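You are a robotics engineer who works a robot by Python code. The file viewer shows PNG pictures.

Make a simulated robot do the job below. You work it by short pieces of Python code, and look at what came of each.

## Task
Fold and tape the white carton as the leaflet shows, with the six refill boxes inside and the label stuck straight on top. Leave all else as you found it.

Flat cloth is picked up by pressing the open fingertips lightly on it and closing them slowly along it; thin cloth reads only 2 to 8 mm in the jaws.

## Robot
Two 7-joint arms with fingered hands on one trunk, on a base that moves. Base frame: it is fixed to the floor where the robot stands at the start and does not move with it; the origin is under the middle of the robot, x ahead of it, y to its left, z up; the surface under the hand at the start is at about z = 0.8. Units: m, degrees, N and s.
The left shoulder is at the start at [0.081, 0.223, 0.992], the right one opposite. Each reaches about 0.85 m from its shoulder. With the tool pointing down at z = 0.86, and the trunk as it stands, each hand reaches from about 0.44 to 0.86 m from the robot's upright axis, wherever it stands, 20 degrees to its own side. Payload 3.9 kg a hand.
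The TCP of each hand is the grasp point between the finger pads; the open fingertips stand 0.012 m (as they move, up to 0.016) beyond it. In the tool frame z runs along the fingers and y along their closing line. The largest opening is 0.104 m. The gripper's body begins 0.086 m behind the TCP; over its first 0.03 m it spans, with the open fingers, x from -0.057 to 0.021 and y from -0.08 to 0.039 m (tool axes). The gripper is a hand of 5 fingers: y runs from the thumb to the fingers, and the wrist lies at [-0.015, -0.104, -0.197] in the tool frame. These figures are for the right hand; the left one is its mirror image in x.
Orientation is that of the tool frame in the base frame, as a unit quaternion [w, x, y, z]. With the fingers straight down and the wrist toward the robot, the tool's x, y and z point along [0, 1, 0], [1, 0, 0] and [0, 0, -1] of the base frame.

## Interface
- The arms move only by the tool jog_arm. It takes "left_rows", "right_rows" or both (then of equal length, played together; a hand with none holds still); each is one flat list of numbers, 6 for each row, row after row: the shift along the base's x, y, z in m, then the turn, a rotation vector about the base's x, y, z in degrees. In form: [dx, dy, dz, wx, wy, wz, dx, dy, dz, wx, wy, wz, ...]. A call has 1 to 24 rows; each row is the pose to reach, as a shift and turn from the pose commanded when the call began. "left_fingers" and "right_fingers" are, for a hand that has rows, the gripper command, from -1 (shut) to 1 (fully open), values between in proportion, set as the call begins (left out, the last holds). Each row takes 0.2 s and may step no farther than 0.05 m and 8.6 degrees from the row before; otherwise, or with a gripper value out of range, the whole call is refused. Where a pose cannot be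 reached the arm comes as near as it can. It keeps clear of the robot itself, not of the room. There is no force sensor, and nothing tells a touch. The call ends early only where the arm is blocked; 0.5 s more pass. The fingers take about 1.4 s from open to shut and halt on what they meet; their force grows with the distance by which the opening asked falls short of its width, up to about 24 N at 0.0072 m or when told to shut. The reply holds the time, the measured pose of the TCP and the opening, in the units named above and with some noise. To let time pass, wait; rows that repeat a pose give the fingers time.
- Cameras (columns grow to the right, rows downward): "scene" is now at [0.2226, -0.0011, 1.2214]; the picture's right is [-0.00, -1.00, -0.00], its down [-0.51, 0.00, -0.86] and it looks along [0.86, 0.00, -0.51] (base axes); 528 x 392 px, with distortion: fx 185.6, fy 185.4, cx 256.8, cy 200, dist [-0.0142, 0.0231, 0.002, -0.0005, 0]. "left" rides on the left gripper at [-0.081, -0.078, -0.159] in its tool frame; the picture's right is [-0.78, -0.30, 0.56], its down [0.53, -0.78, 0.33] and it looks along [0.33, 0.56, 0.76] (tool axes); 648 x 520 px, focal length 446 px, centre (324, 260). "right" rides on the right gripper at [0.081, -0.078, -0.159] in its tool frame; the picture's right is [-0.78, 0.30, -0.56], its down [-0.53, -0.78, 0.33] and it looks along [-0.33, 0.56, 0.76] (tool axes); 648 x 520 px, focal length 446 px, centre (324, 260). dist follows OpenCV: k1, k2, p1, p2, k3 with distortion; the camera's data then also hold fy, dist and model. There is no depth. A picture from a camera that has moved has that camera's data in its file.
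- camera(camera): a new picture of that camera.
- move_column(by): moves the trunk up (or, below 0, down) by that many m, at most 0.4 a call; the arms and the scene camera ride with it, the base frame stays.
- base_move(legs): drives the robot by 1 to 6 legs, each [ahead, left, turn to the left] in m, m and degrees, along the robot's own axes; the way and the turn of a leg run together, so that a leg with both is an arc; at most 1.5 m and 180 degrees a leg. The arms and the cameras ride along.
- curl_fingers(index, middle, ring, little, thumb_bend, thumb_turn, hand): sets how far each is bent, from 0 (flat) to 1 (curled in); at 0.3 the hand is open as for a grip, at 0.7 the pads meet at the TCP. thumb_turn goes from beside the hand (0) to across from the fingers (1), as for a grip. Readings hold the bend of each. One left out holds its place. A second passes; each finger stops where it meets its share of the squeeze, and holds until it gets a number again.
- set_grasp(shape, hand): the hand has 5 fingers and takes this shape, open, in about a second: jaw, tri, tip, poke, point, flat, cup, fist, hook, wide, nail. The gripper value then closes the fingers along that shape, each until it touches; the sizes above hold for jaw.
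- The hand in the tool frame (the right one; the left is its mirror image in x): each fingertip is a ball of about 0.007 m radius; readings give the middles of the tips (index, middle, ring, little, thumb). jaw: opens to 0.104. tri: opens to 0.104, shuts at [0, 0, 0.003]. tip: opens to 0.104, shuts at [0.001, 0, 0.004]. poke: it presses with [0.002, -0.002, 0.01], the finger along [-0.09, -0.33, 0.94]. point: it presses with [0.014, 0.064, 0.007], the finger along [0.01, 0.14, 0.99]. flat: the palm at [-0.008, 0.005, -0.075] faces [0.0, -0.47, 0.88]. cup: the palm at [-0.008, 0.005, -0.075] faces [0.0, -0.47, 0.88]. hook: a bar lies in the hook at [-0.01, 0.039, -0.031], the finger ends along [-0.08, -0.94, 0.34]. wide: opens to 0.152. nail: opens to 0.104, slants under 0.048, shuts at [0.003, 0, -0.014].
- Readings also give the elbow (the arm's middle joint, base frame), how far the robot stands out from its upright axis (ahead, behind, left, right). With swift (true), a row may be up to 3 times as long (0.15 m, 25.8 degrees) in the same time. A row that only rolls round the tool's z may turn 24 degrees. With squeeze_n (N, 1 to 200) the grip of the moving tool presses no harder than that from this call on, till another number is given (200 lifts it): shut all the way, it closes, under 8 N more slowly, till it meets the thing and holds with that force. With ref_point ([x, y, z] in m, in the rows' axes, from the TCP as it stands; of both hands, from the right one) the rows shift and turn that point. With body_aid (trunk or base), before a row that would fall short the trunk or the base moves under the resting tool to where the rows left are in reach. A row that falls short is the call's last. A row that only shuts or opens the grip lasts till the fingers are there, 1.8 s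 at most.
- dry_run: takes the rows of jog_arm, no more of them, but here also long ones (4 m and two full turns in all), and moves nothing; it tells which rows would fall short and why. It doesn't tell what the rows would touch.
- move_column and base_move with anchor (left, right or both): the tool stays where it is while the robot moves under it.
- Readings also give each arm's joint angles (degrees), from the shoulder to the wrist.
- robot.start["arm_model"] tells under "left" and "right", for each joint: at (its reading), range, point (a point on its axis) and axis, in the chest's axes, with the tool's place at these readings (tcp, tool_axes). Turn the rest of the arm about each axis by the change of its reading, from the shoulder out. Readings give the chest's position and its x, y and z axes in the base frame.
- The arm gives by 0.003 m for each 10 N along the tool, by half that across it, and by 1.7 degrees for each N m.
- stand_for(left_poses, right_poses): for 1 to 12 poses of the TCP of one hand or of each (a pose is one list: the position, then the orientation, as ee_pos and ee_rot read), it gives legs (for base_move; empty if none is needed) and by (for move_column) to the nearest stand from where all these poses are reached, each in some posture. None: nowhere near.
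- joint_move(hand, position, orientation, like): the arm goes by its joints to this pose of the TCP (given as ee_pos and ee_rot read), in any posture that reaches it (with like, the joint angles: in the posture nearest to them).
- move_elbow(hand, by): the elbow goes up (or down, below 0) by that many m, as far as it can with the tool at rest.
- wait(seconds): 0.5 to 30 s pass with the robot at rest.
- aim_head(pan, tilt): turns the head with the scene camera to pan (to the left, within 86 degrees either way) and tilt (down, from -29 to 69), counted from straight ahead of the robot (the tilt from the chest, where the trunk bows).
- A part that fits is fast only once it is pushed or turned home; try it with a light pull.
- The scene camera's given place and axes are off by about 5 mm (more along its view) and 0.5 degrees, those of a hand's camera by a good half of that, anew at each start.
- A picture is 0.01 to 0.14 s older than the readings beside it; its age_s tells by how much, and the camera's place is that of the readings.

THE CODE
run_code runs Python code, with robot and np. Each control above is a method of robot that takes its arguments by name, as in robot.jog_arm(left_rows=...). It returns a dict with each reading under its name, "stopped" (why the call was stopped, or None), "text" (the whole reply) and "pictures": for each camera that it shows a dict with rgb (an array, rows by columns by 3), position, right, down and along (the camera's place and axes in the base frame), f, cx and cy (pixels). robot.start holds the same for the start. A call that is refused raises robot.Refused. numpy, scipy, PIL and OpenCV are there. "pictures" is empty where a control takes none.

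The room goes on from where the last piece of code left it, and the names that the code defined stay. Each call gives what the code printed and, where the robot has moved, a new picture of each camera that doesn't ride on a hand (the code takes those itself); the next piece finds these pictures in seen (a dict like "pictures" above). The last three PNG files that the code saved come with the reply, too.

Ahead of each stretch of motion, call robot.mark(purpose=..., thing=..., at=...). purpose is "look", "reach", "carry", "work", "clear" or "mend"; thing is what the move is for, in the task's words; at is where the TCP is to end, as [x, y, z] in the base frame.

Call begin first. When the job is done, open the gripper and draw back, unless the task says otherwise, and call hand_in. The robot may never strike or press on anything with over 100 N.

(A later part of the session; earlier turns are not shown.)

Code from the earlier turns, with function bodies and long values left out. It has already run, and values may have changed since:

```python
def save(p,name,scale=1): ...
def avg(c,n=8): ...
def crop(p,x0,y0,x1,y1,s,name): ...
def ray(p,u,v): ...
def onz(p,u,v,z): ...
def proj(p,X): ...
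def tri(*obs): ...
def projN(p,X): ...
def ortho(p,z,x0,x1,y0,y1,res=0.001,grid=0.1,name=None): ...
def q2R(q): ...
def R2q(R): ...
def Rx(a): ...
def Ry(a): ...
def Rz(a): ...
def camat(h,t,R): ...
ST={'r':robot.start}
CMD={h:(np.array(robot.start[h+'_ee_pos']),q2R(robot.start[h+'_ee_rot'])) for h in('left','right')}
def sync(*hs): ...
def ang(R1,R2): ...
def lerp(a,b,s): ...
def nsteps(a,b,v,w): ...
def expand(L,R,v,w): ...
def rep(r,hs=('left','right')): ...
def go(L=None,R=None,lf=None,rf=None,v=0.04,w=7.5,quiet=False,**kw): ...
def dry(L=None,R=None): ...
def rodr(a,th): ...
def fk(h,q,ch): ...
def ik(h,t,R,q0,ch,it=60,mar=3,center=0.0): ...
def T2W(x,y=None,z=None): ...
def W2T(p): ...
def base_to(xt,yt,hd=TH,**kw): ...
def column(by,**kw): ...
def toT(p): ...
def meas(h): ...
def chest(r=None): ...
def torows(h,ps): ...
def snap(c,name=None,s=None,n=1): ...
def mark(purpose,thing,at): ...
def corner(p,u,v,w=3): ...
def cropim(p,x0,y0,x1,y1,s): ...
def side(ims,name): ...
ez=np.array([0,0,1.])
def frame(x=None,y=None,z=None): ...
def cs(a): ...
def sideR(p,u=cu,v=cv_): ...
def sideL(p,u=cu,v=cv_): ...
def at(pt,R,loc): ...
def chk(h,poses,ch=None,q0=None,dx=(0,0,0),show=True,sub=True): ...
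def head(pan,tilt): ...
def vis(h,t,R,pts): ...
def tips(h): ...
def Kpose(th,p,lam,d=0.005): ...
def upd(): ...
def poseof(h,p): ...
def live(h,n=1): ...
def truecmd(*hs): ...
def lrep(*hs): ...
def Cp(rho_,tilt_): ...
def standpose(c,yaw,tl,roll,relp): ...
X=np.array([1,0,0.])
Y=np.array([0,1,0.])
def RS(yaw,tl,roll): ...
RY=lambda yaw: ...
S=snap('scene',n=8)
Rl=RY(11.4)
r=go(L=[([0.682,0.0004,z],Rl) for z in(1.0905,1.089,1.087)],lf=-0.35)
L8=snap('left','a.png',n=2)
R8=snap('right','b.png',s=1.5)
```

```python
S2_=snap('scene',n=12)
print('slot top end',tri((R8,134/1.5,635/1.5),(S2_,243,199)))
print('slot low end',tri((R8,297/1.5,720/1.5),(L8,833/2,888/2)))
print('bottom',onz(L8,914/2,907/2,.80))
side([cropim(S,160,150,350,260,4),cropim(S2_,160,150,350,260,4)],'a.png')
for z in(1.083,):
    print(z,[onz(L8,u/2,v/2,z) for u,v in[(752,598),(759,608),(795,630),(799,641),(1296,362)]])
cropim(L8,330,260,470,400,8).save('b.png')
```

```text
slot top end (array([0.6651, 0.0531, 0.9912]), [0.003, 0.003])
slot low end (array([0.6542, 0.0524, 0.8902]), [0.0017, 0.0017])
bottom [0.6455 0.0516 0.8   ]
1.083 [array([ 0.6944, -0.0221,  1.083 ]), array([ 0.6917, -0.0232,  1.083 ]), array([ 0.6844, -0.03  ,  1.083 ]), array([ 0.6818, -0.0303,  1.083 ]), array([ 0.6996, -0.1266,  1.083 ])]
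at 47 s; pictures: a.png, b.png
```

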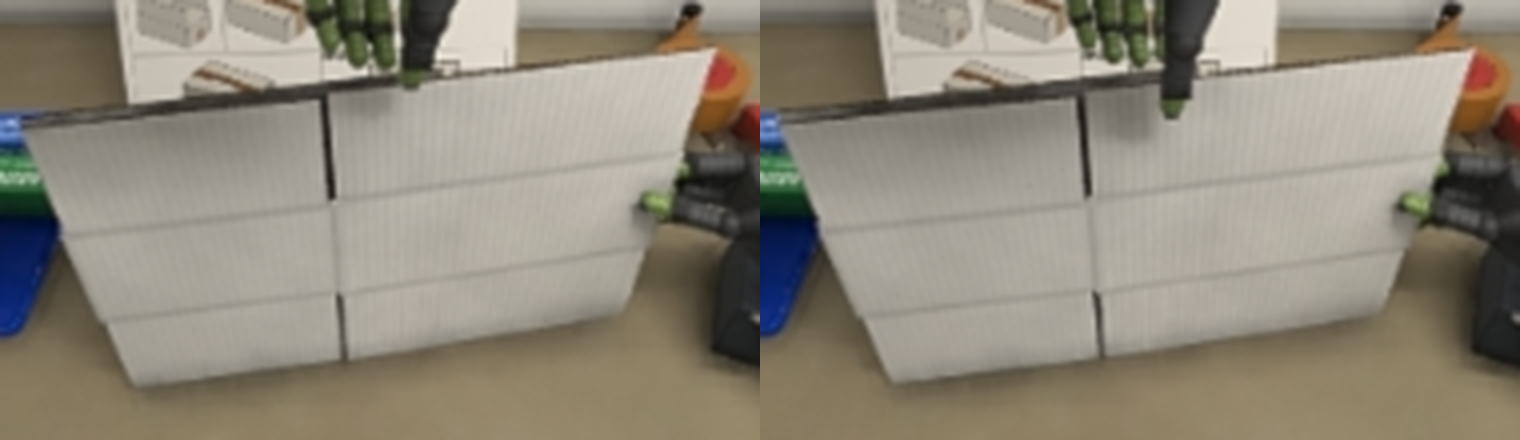

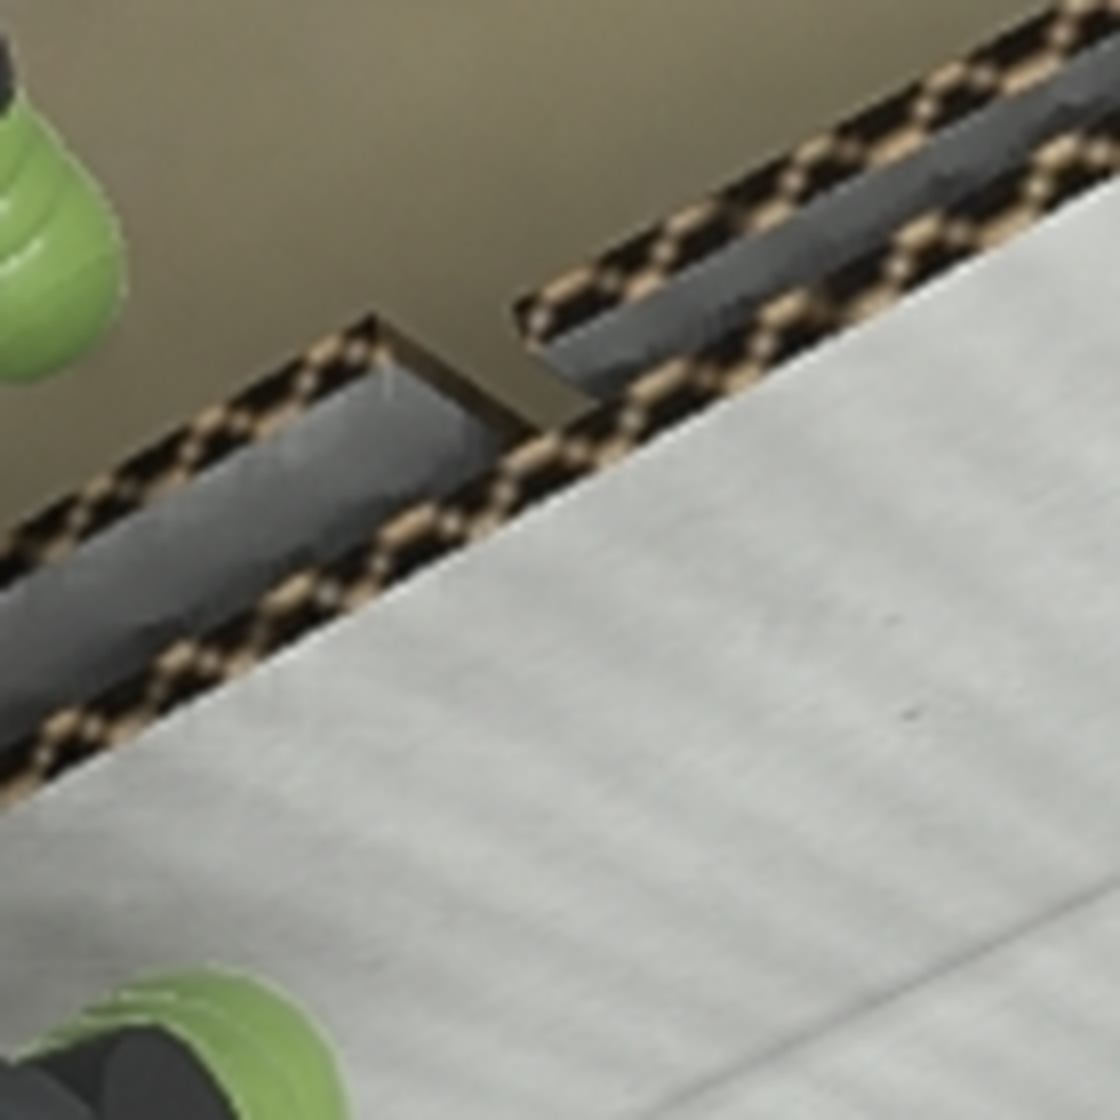

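```python
yw=10.5; Rl=RY(yw); nn=Rz(yw)@X; ee=Rz(yw)@Y
def NS(n,s,z): return n*nn+s*ee+z*ez
mark('mend','white carton',NS(0.6707,-0.108,1.084))
r=go(L=[(NS(0.6707,-0.127,1.101),Rl)],quiet=True)
r=go(L=[(NS(0.6707,s,z),Rl) for s,z in[(-0.129,1.101),(-0.131,1.100),(-0.132,1.098),(-0.132,1.096)]],lf=-0.995); print(r['left_fingertips'])
L8=snap('left'); im1=cropim(L8,280,250,470,420,4)
r=go(L=[(NS(0.6707,s,z),Rl) for s,z in[(-0.131,1.092),(-0.126,1.090),(-0.120,1.088),(-0.114,1.086),(-0.108,1.084)]])
print(r['left_fingertips']); lrep()
L8=snap('left',n=2); side([im1,cropim(L8,280,250,470,420,4)],'a.png')
```

```text
t 48.6
 left: pos [ 0.6825 -0.0081  1.0962] err [-1.  -0.6  0.2]mm 0.5deg w=0.0009 q=[110.7, 12.9, -88.6, 100.9, -107.8, 96.7, -83.6]
[[-0.0068, 0.0084, 0.0035], [0.0106, 0.0077, 0.0036], [0.0274, 0.0109, 0.0001], [0.0431, 0.0098, -0.0122], [0.0002, -0.009, 0.0033]]
t 50.1
 left: pos [0.679  0.0113 1.0924] err [-0.1 -4.7  8.4]mm 0.8deg w=0.0 q=[110.3, 16.9, -88.8, 105.2, -108.6, 96.0, -83.2]
[[-0.0062, 0.0069, 0.005], [0.0103, 0.0045, 0.0034], [0.0267, -0.0001, 0.0002], [0.043, 0.0011, -0.0119], [-0.001, -0.0011, 0.002]]
 live left [0.6784 0.0109 1.0916] err [-0.7 -5.1  7.6] 1.03 bend [0.68, 0.71, 0.72, 0.72, 0.7, 1.0] 
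   tips [[0.6864, 0.006, 1.0867], [0.681, 0.0218, 1.088], [0.6775, 0.0097, 1.0896]]
 live right [ 0.6991 -0.1898  0.951 ] err [1.1 0.2 1. ] 0.1 bend [0.63, 0.63, 0.64, 0.65, 0.71, 1.0] 
   tips [[0.7152, -0.1864, 0.9563], [0.7152, -0.1876, 0.9398], [0.6982, -0.188, 0.9523]]
at 50 s; pictures: scene, a.png
```

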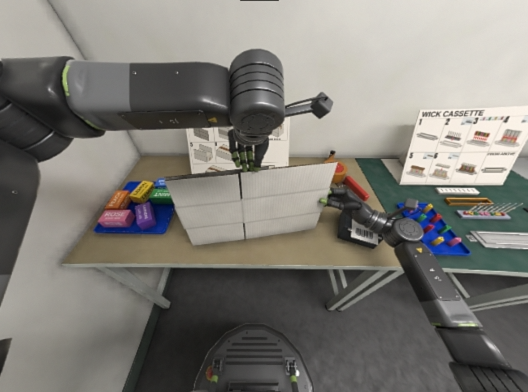

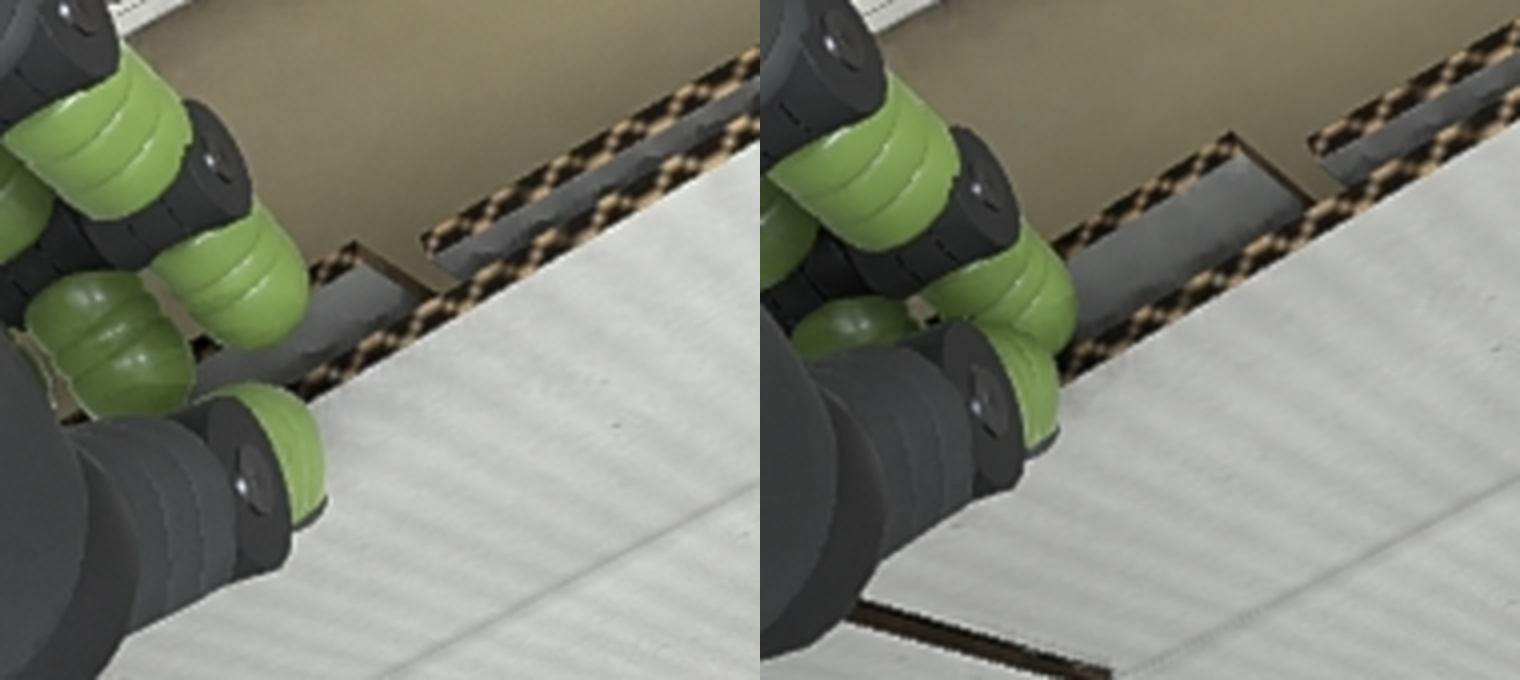

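```python
mark('work','white carton',NS(0.6707,-0.112,1.080))
r=go(L=[(NS(0.6707,s,z),Rl) for s,z in[(-0.110,1.083),(-0.112,1.081)]],lf=-0.76)
print(r['left_fingertips']); lrep()
L8=snap('left',n=2); cropim(L8,250,220,520,450,5).save('a.png')
```

```text
t 51.0
 left: pos [0.6795 0.0111 1.0905] err [-0.4 -1.   9.5]mm 0.9deg w=0.0152 q=[110.1, 16.5, -89.0, 104.7, -108.7, 96.1, -83.1]
[[-0.0061, 0.0126, 0.0031], [0.011, 0.0127, 0.0031], [0.0272, 0.013, 0.0001], [0.0426, 0.0151, -0.0123], [0.0002, -0.0076, -0.0004]]
 live left [0.6784 0.011  1.0906] err [-1.4 -1.1  9.6] 0.83 bend [0.68, 0.67, 0.66, 0.66, 0.64, 1.0] 
   tips [[0.6919, 0.0072, 1.0876], [0.6889, 0.0241, 1.0873], [0.6709, 0.0098, 1.091]]
 live right [ 0.6973 -0.1899  0.9511] err [-0.7  0.1  1.1] 0.19 bend [0.63, 0.63, 0.64, 0.64, 0.71, 1.0] 
   tips [[0.7133, -0.1862, 0.9603], [0.7134, -0.1878, 0.9399], [0.6964, -0.1881, 0.9524]]
at 51 s; pictures: scene, a.png
```

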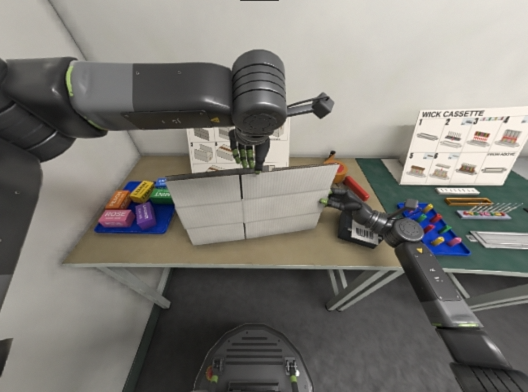

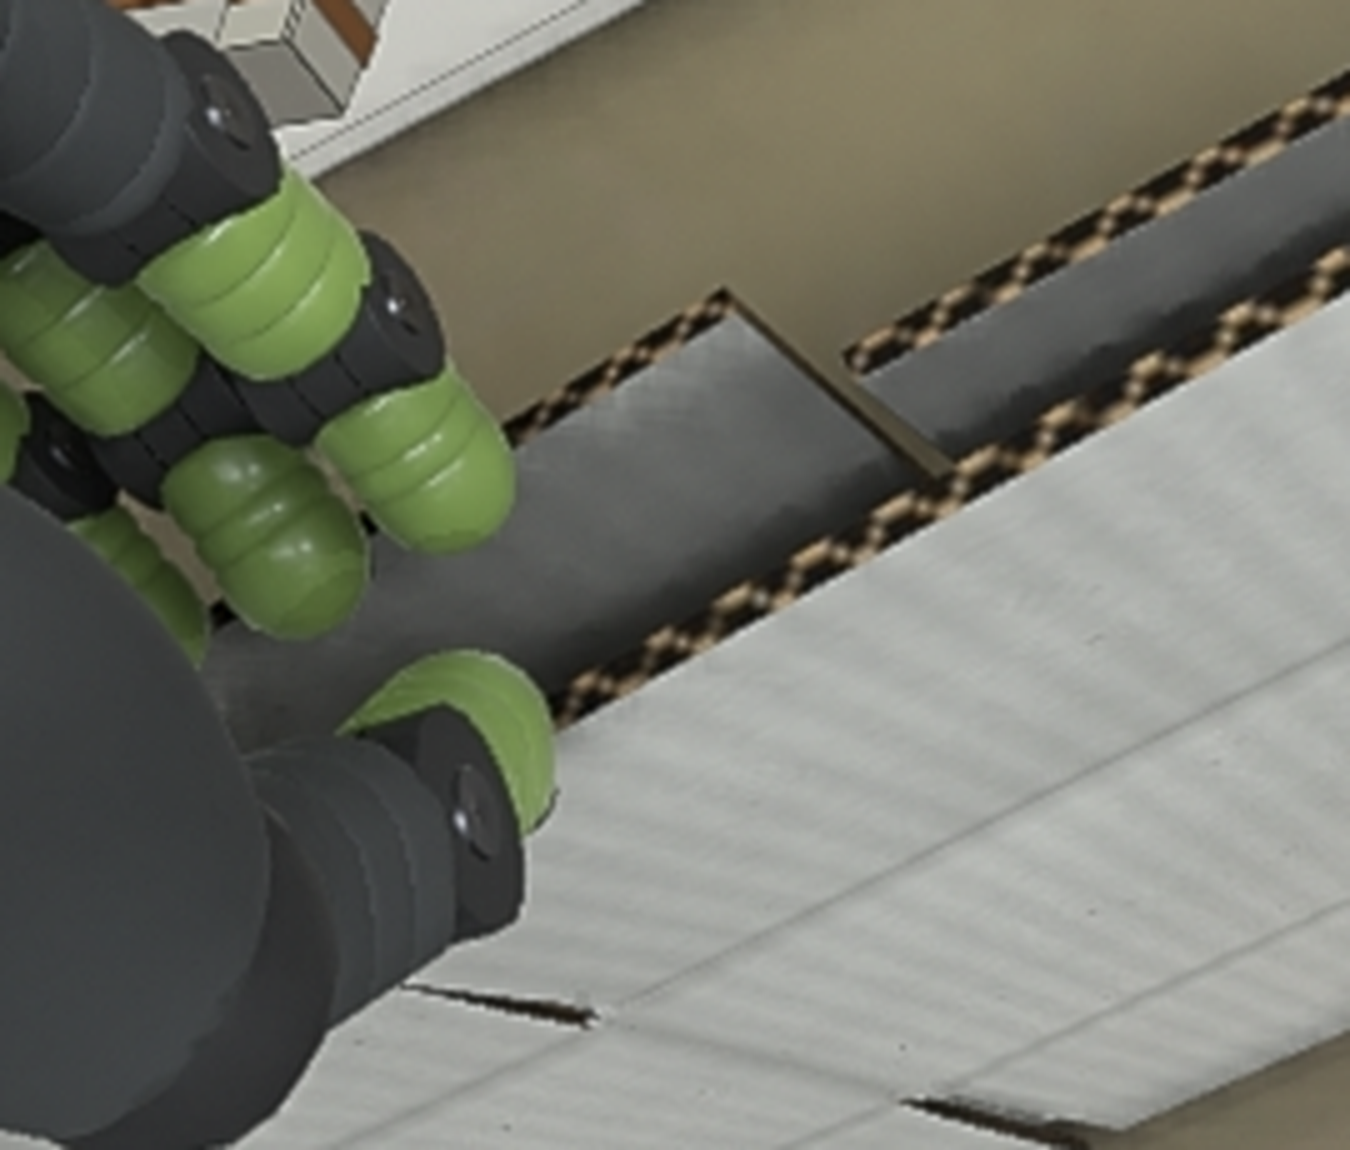

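```python
mark('work','white carton',NS(0.6707,-0.112,1.080))
r=go(L=[(NS(0.6707,s,z),Rl) for s,z in[(-0.112,1.083),(-0.112,1.082),(-0.112,1.080)]],lf=-0.3)
print(r['left_fingertips']); lrep()
L8=snap('left',n=2); cropim(L8,250,200,560,480,4).save('a.png'); R8=snap('right','b.png',s=1.5)
```

```text
t 52.5
 left: pos [0.6796 0.0118 1.0831] err [-0.3 -0.3  3.1]mm 0.5deg w=0.0442 q=[109.6, 16.5, -89.6, 105.2, -109.2, 95.9, -82.7]
[[-0.0053, 0.0307, 0.0038], [0.0108, 0.027, 0.0042], [0.0266, 0.027, 0.0006], [0.0429, 0.0285, -0.0122], [0.0002, -0.034, 0.0038]]
 live left [0.6784 0.0119 1.0814] err [-1.5 -0.2  1.4] 0.42 bend [0.52, 0.54, 0.55, 0.56, 0.51, 1.0] 
   tips [[0.7095, 0.0123, 1.0775], [0.7029, 0.0274, 1.077], [0.6449, 0.0059, 1.0776]]
 live right [ 0.6996 -0.1895  0.9504] err [1.6 0.5 0.4] 0.34 bend [0.63, 0.64, 0.66, 0.65, 0.72, 1.0] 
   tips [[0.7157, -0.1858, 0.9595], [0.7157, -0.1874, 0.9391], [0.6973, -0.1872, 0.953]]
at 53 s; pictures: scene, a.png, b.png
```

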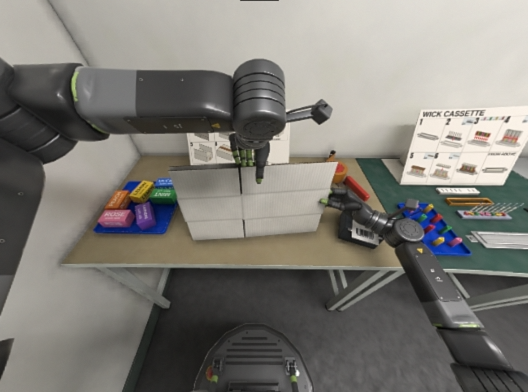

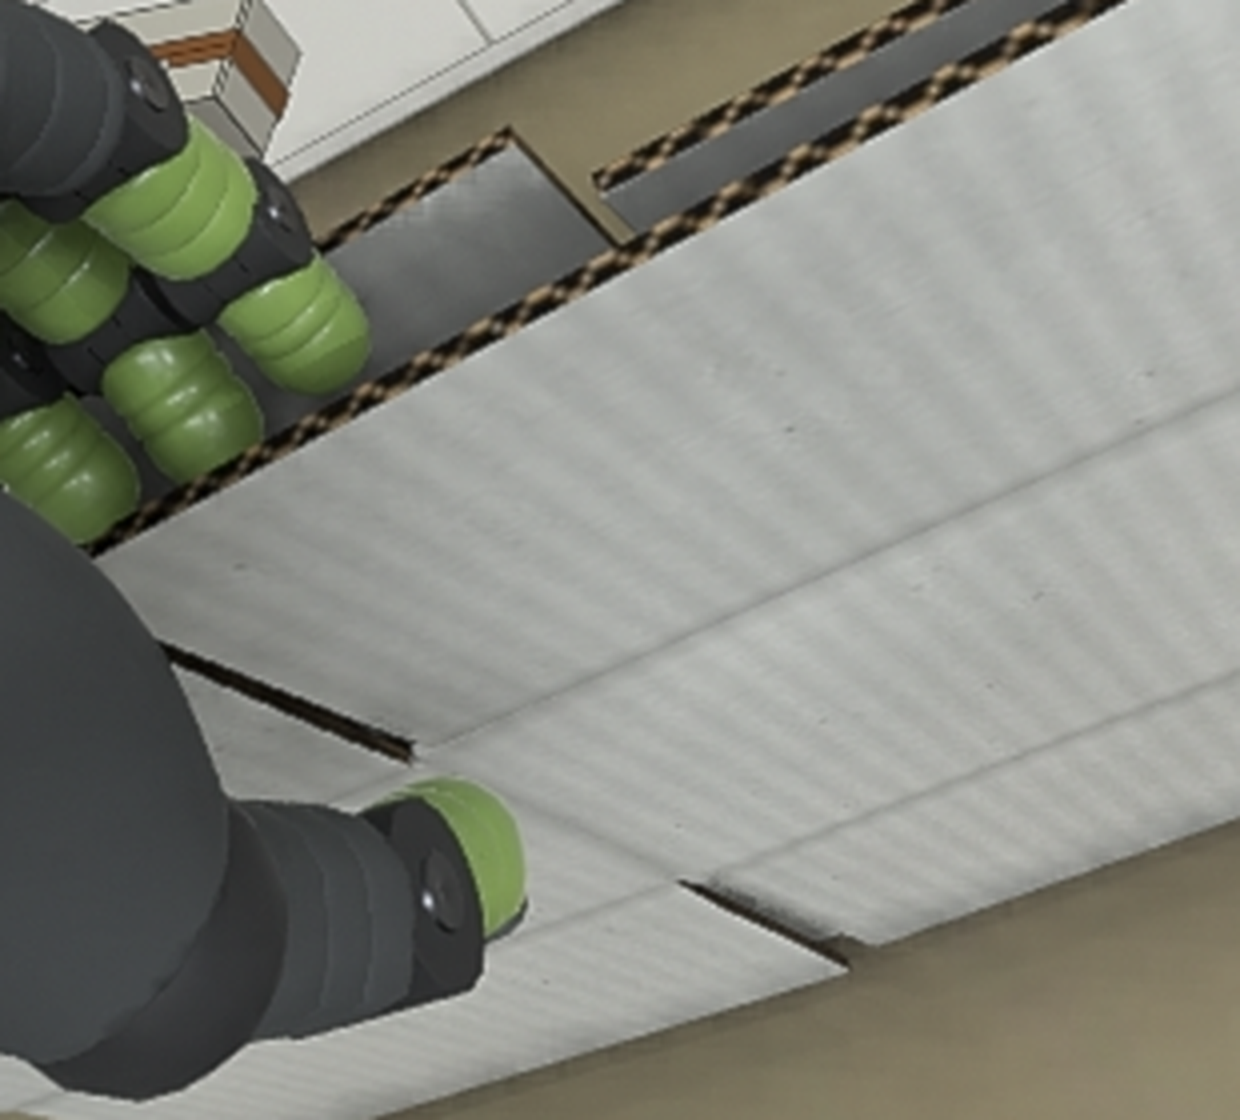

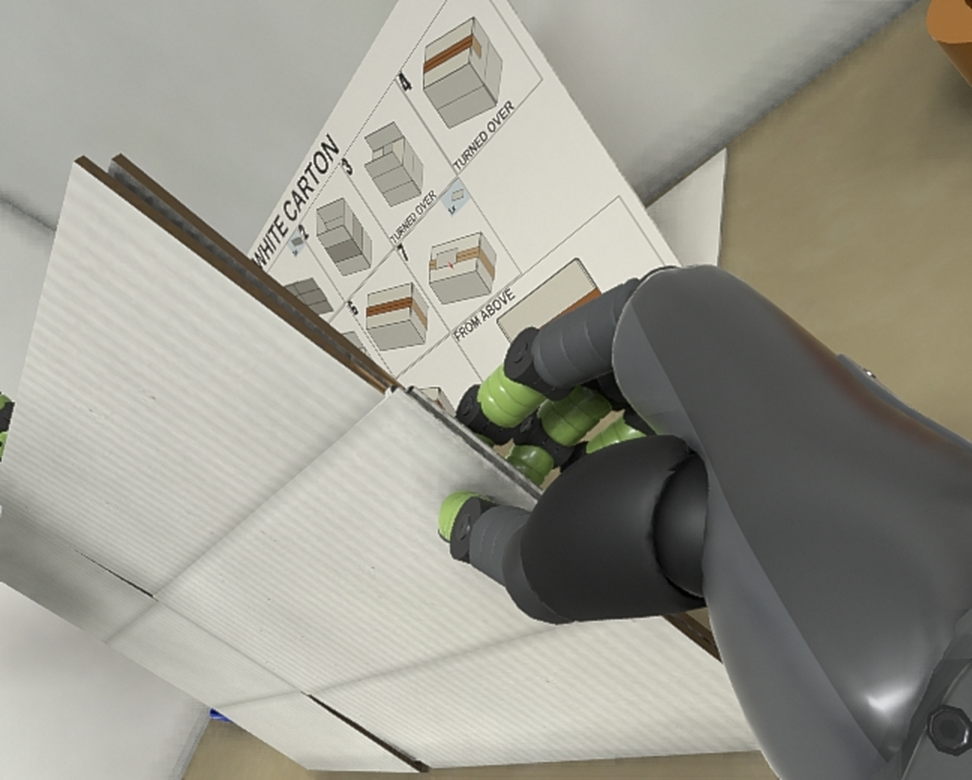

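```python
def c2(u,v,x0=250,y0=200,s=4): return x0+u/s,y0+v/s
for nm,(u,v) in {'far outer B':(510,126),'far inner B':(519,145),'far outer l':(325,245),'farshort B':(592,175),'farshort r':(935,0),'near outer l':(100,560),'near outer r':(1130,0)}.items():
    p=onz(L8,*c2(u,v),1.082); print(nm,p,round(p@nn,4),round(p@ee,4))
print('slot top end',tri((R8,153/1.5,597/1.5),(L8,*c2(412,752))),'slot low end',tri((R8,304/1.5,693/1.5),(L8,*c2(682,883))),'bottom',onz(L8,*c2(850,967),.803))
S=snap('scene',n=12); cropim(S,150,140,370,270,6).save('a.png')
```

```text
far outer B [ 0.7196 -0.021   1.082 ] 0.7037 -0.1518
far inner B [ 0.7169 -0.0215  1.082 ] 0.701 -0.1518
far outer l [0.7156 0.0044 1.082 ] 0.7044 -0.1261
farshort B [ 0.7096 -0.0286  1.082 ] 0.6925 -0.1575
farshort r [ 0.7119 -0.0667  1.082 ] 0.6878 -0.1954
near outer l [0.6891 0.0413 1.082 ] 0.6851 -0.085
near outer r [ 0.7034 -0.0822  1.082 ] 0.6766 -0.209
slot top end (array([0.6813, 0.0543, 0.9904]), [0.0007, 0.0007]) slot low end (array([0.6675, 0.0534, 0.8923]), [0.0013, 0.0013]) bottom [0.6527 0.0529 0.803 ]
at 53 s; pictures: a.png
```

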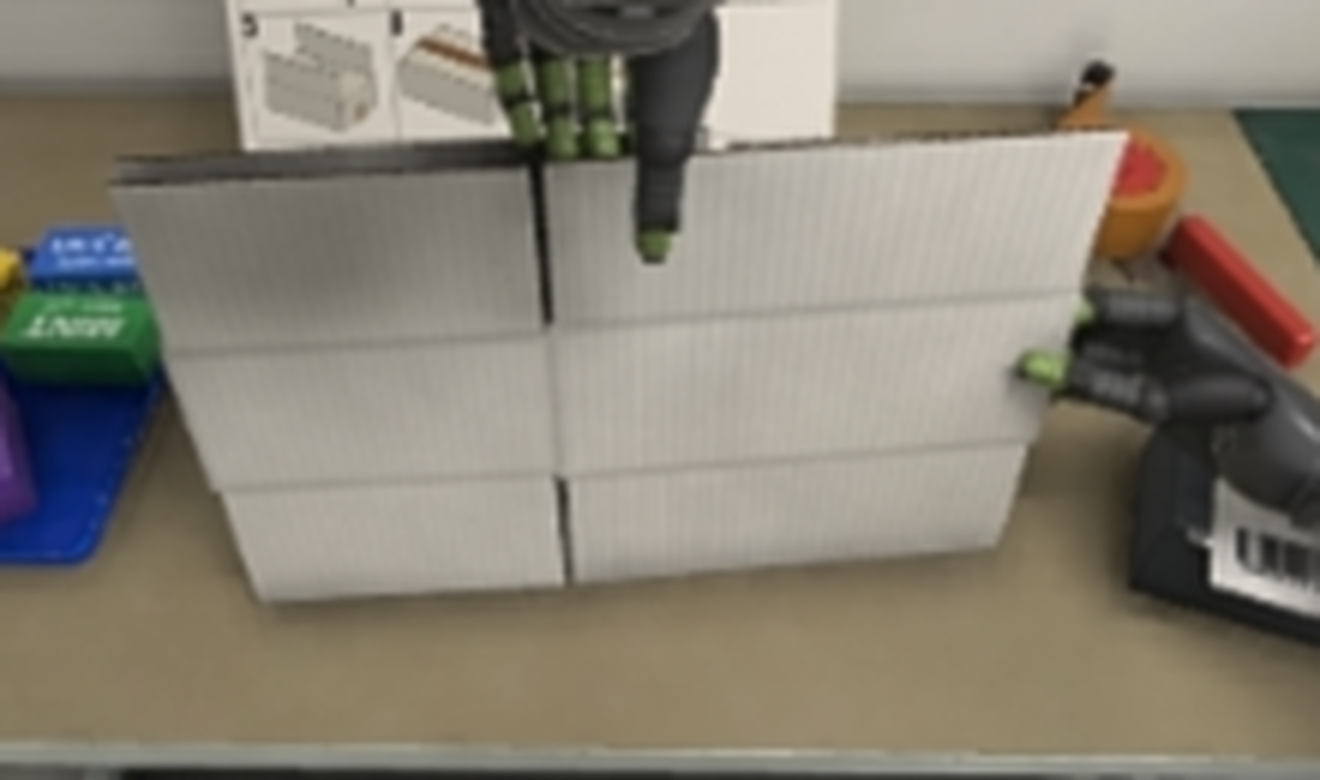

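```python
Rl=RY(8)
mark('work','white carton',NS(0.637,-0.025,1.054))
r=go(L=[(NS(n,s,z),Rl) for n,s,z in[(0.663,-0.104,1.073),(0.654,-0.092,1.066),(0.646,-0.076,1.060),(0.638,-0.058,1.056),(0.637,-0.040,1.054),(0.637,-0.025,1.054)]],lf=1)
print(r['left_fingertips']); lrep()
L8=snap('left','a.png',n=2); S=snap('scene',n=6); cropim(S,150,130,370,270,6).save('b.png')
```

```text
t 54.3
 left: pos [0.6294 0.0827 1.062 ] err [-1.5 -8.8  8. ]mm 2.8deg w=0.0967 q=[108.5, 31.9, -90.0, 125.4, -111.4, 94.2, -82.2]
[[-0.0138, 0.0577, 0.0034], [0.0119, 0.0632, 0.0025], [0.0273, 0.0598, -0.0005], [0.0421, 0.0591, -0.0196], [-0.0001, -0.06, 0.0015]]
 live left [0.63   0.0815 1.0605] err [ -0.8 -10.    6.5] 2.89 bend [0.29, 0.28, 0.3, 0.28, 0.36, 0.97] 
   tips [[0.6888, 0.073, 1.0581], [0.6919, 0.0991, 1.059], [0.5703, 0.0759, 1.0581]]
 live right [ 0.696  -0.1817  0.9527] err [-2.   8.3  2.7] 0.96 bend [0.62, 0.65, 0.66, 0.67, 0.7, 1.0] 
   tips [[0.7126, -0.1763, 0.9582], [0.7115, -0.1799, 0.9418], [0.6961, -0.1798, 0.9538]]
at 60 s; pictures: scene, a.png, b.png
```

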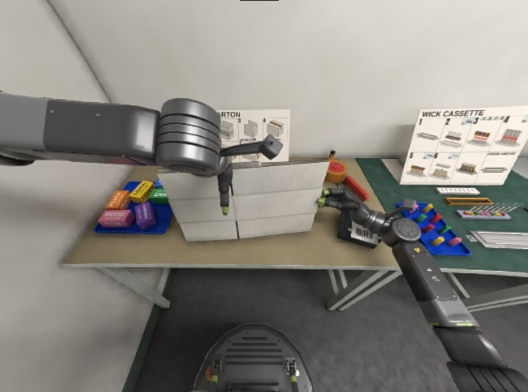

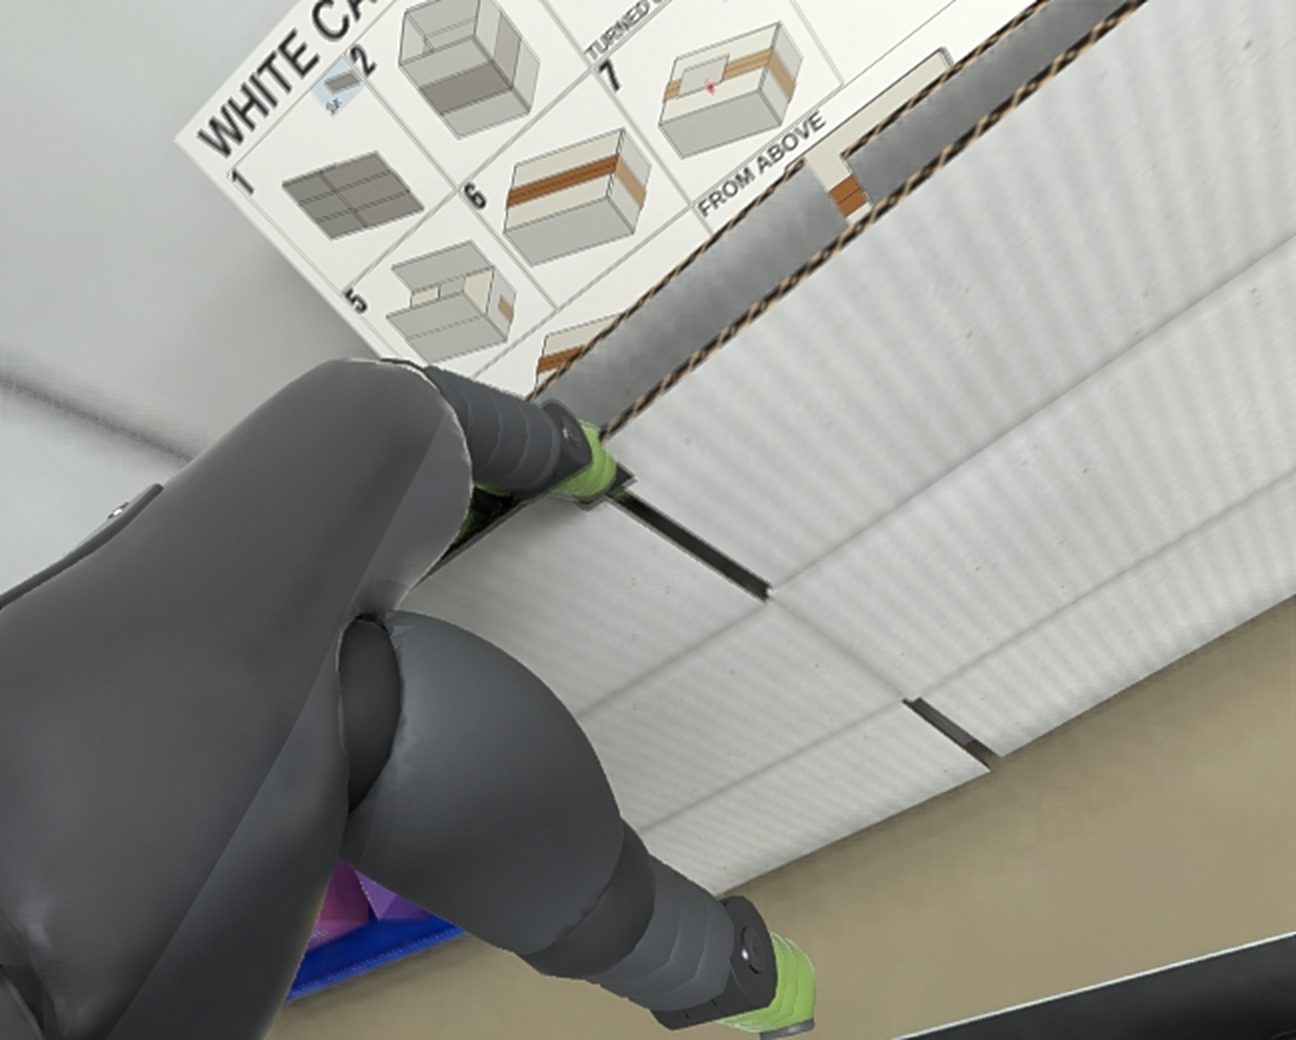

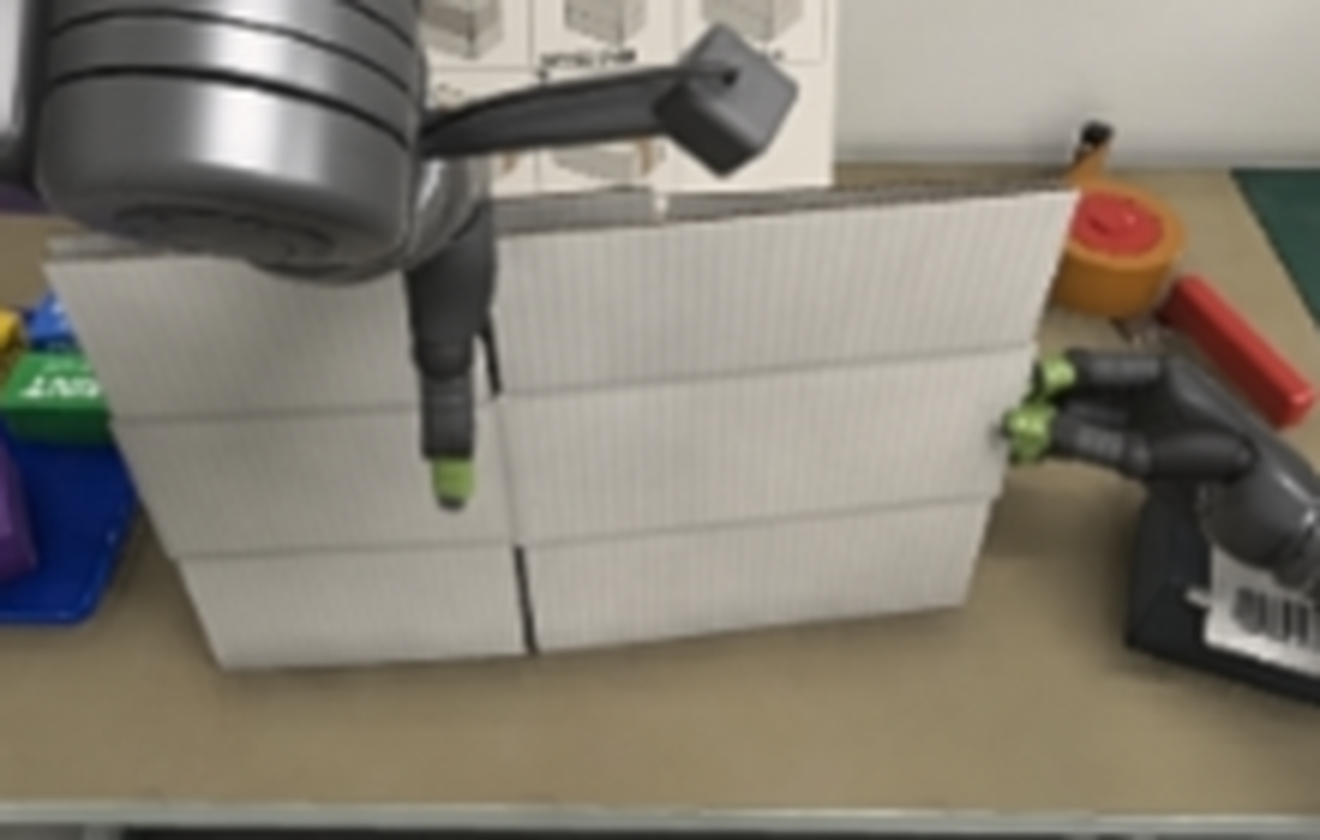

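```python
tL=CMD['left'][0]; tR=CMD['right'][0]
mark('mend','white carton',tL+[0.002,-0.026,0.004])
r=go(L=[(tL+[0,-0.011,0.006],Rl),(tL+[0.001,-0.018,0.005],Rl),(tL+[0.002,-0.026,0.004],Rl)],R=[(tR+[0,0.008,0.002],None),(tR+[0.002,0.013,0.002],None),(tR+[0.004,0.018,0.002],None)],rf=-0.2)
print(r['left_fingertips']); lrep()
L8=snap('left','a.png',n=2); S=snap('scene',n=6); cropim(S,150,130,370,270,6).save('b.png'); R8=snap('right','c.png',s=1.5)
```

```text
t 61.8
 left: pos [0.6339 0.0651 1.0594] err [ 1.  -0.4  1.4]mm 0.3deg w=0.095 q=[108.4, 27.1, -89.9, 121.7, -109.8, 96.3, -79.1]
 right: pos [ 0.7028 -0.172   0.9536] err [0.8 0.  1.6]mm 0.3deg w=0.0345 q=[9.3, 34.8, -4.5, 95.3, -63.1, 46.9, -167.8]
[[-0.0043, 0.0578, 0.0034], [0.0098, 0.0593, 0.0045], [0.0289, 0.0598, -0.0002], [0.0413, 0.0522, -0.0158], [-0.0001, -0.06, 0.0015]]
 live left [0.6312 0.066  1.0581] err [-1.7  0.5  0.1] 0.65 bend [0.31, 0.3, 0.3, 0.37, 0.35, 0.97] 
   tips [[0.689, 0.0698, 1.0542], [0.6885, 0.084, 1.053], [0.5718, 0.0574, 1.0572]]
 live right [ 0.703  -0.1719  0.9525] err [1.  0.1 0.5] 0.19 bend [0.53, 0.53, 0.57, 0.57, 0.59, 1.0] 
   tips [[0.7318, -0.168, 0.9578], [0.733, -0.1683, 0.9404], [0.6808, -0.1693, 0.9527]]
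at 68 s; pictures: scene, a.png, b.png, c.png
```

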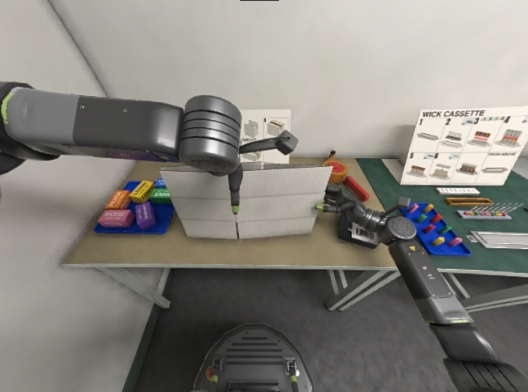

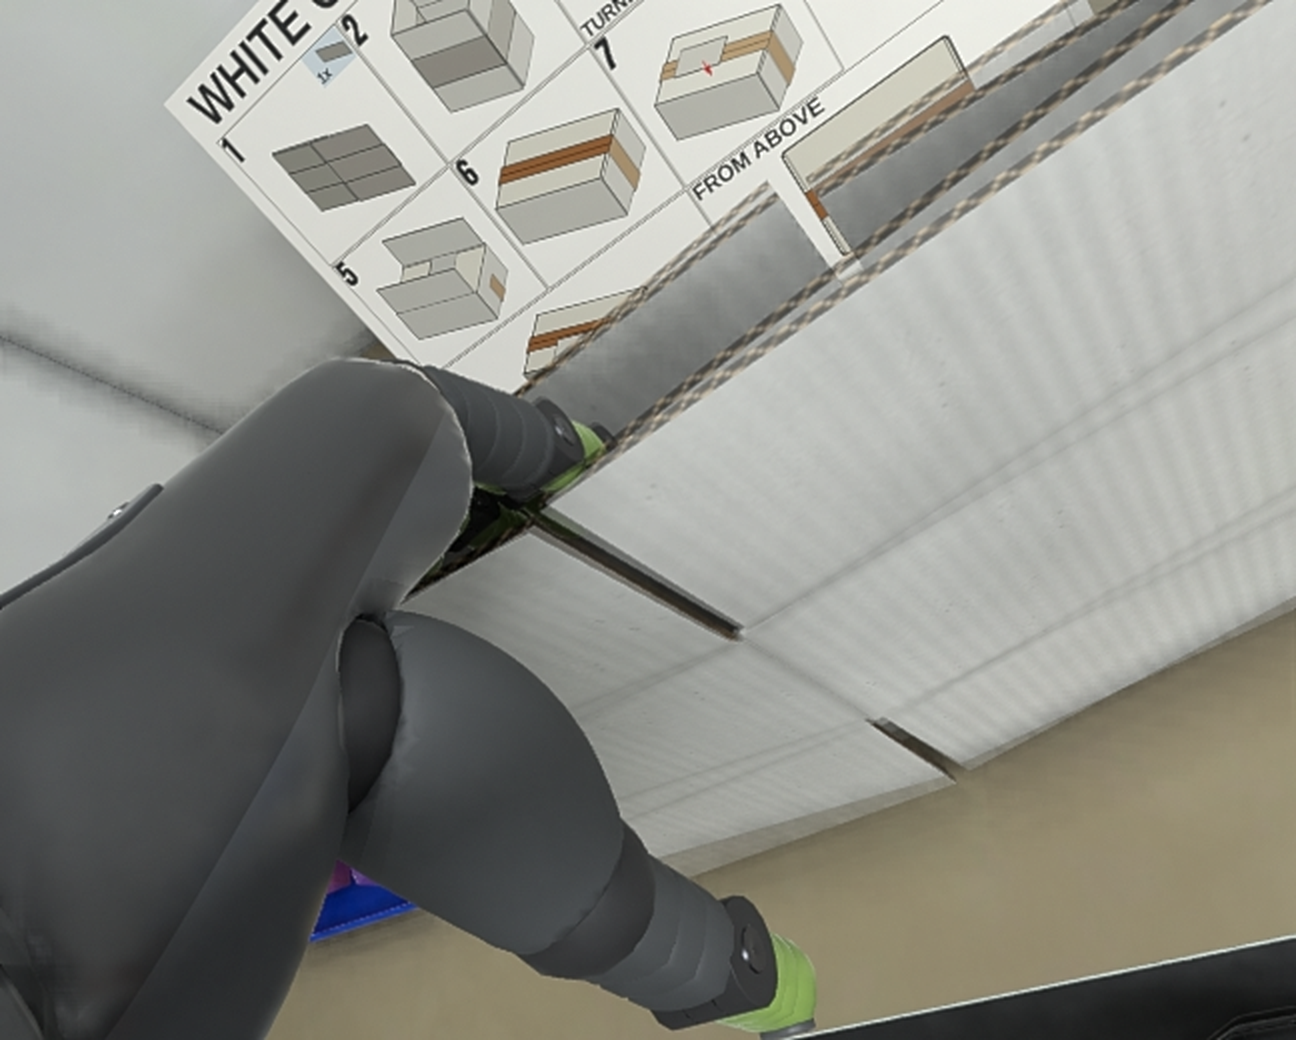

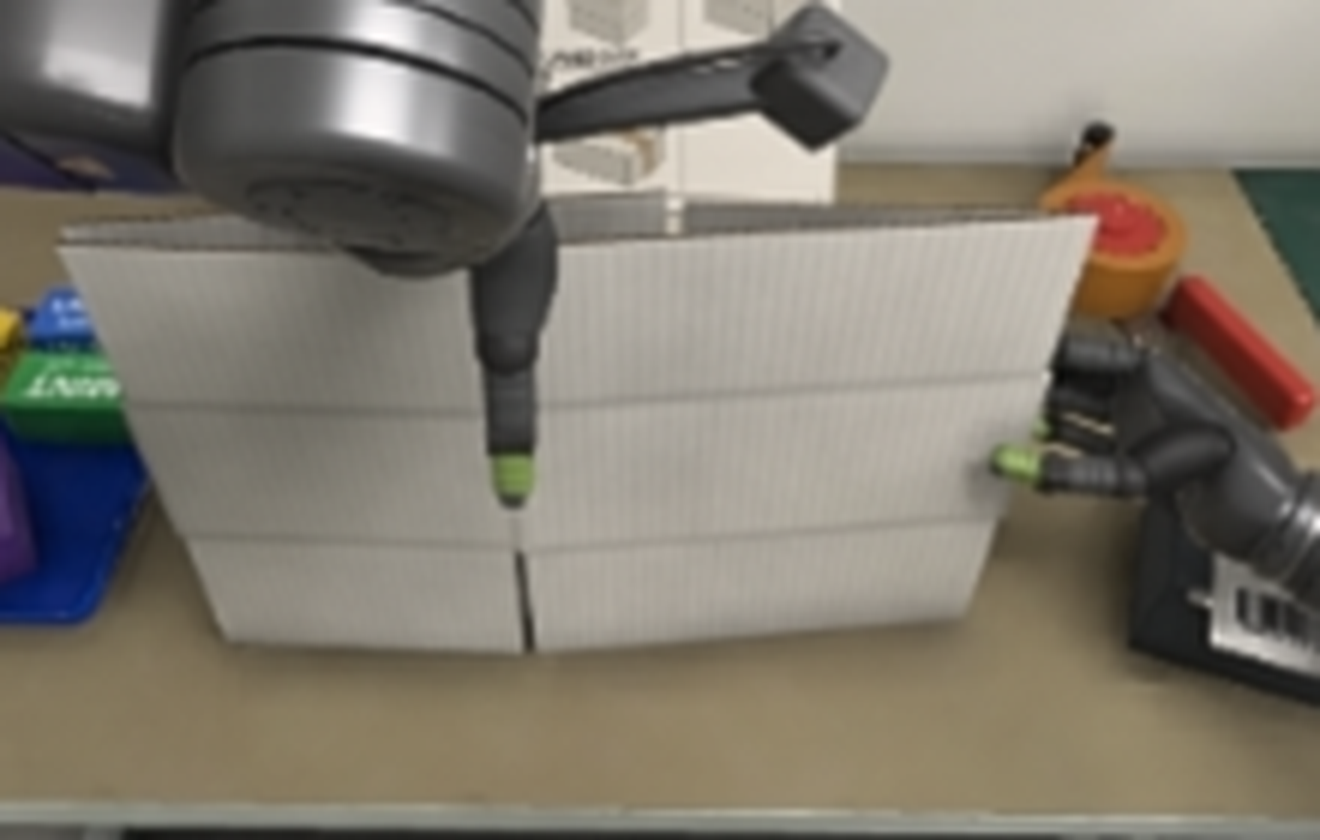

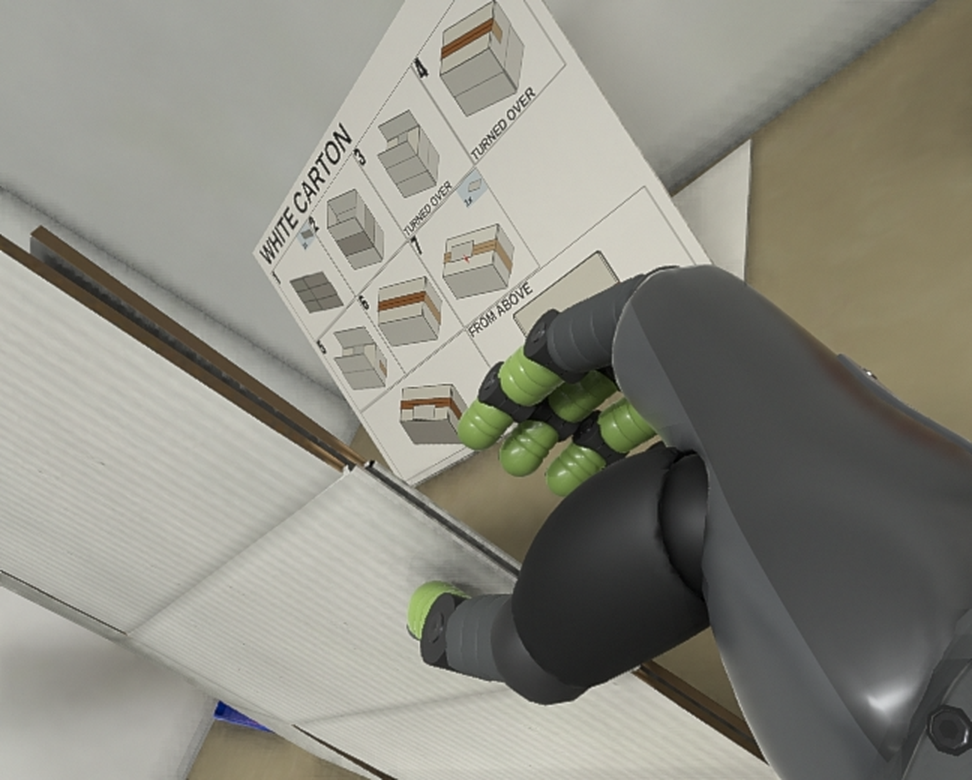

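```python
def curl(h,**k):
    r=robot.curl_fingers(hand=h,**k); ST['r']=r; print('t',r['t'],r['stopped'],r[h+'_bend'],r[h+'_fingertips']); return r
mark('work','white carton',CMD['left'][0])
r=curl('left',index=0.72)
lrep('left')
L8=snap('left','a.png'); S=snap('scene',n=3); cropim(S,150,130,370,270,6).save('b.png'); R8=snap('right','c.png',s=1.5)
```

```text
t 70.1 None [0.33, 0.29, 0.3, 0.32, 0.35, 0.97] [[-0.0059, 0.0529, 0.0037], [0.0104, 0.0598, 0.0043], [0.0289, 0.0598, -0.0002], [0.0426, 0.0557, -0.0179], [-0.0001, -0.06, 0.0015]]
 live left [0.6314 0.0658 1.058 ] err [-1.5  0.3  0. ] 0.69 bend [0.33, 0.29, 0.3, 0.32, 0.35, 0.97] 
   tips [[0.6845, 0.0674, 1.0538], [0.6891, 0.0845, 1.0531], [0.572, 0.0572, 1.0571]]
at 70 s; pictures: scene, a.png, b.png, c.png
```

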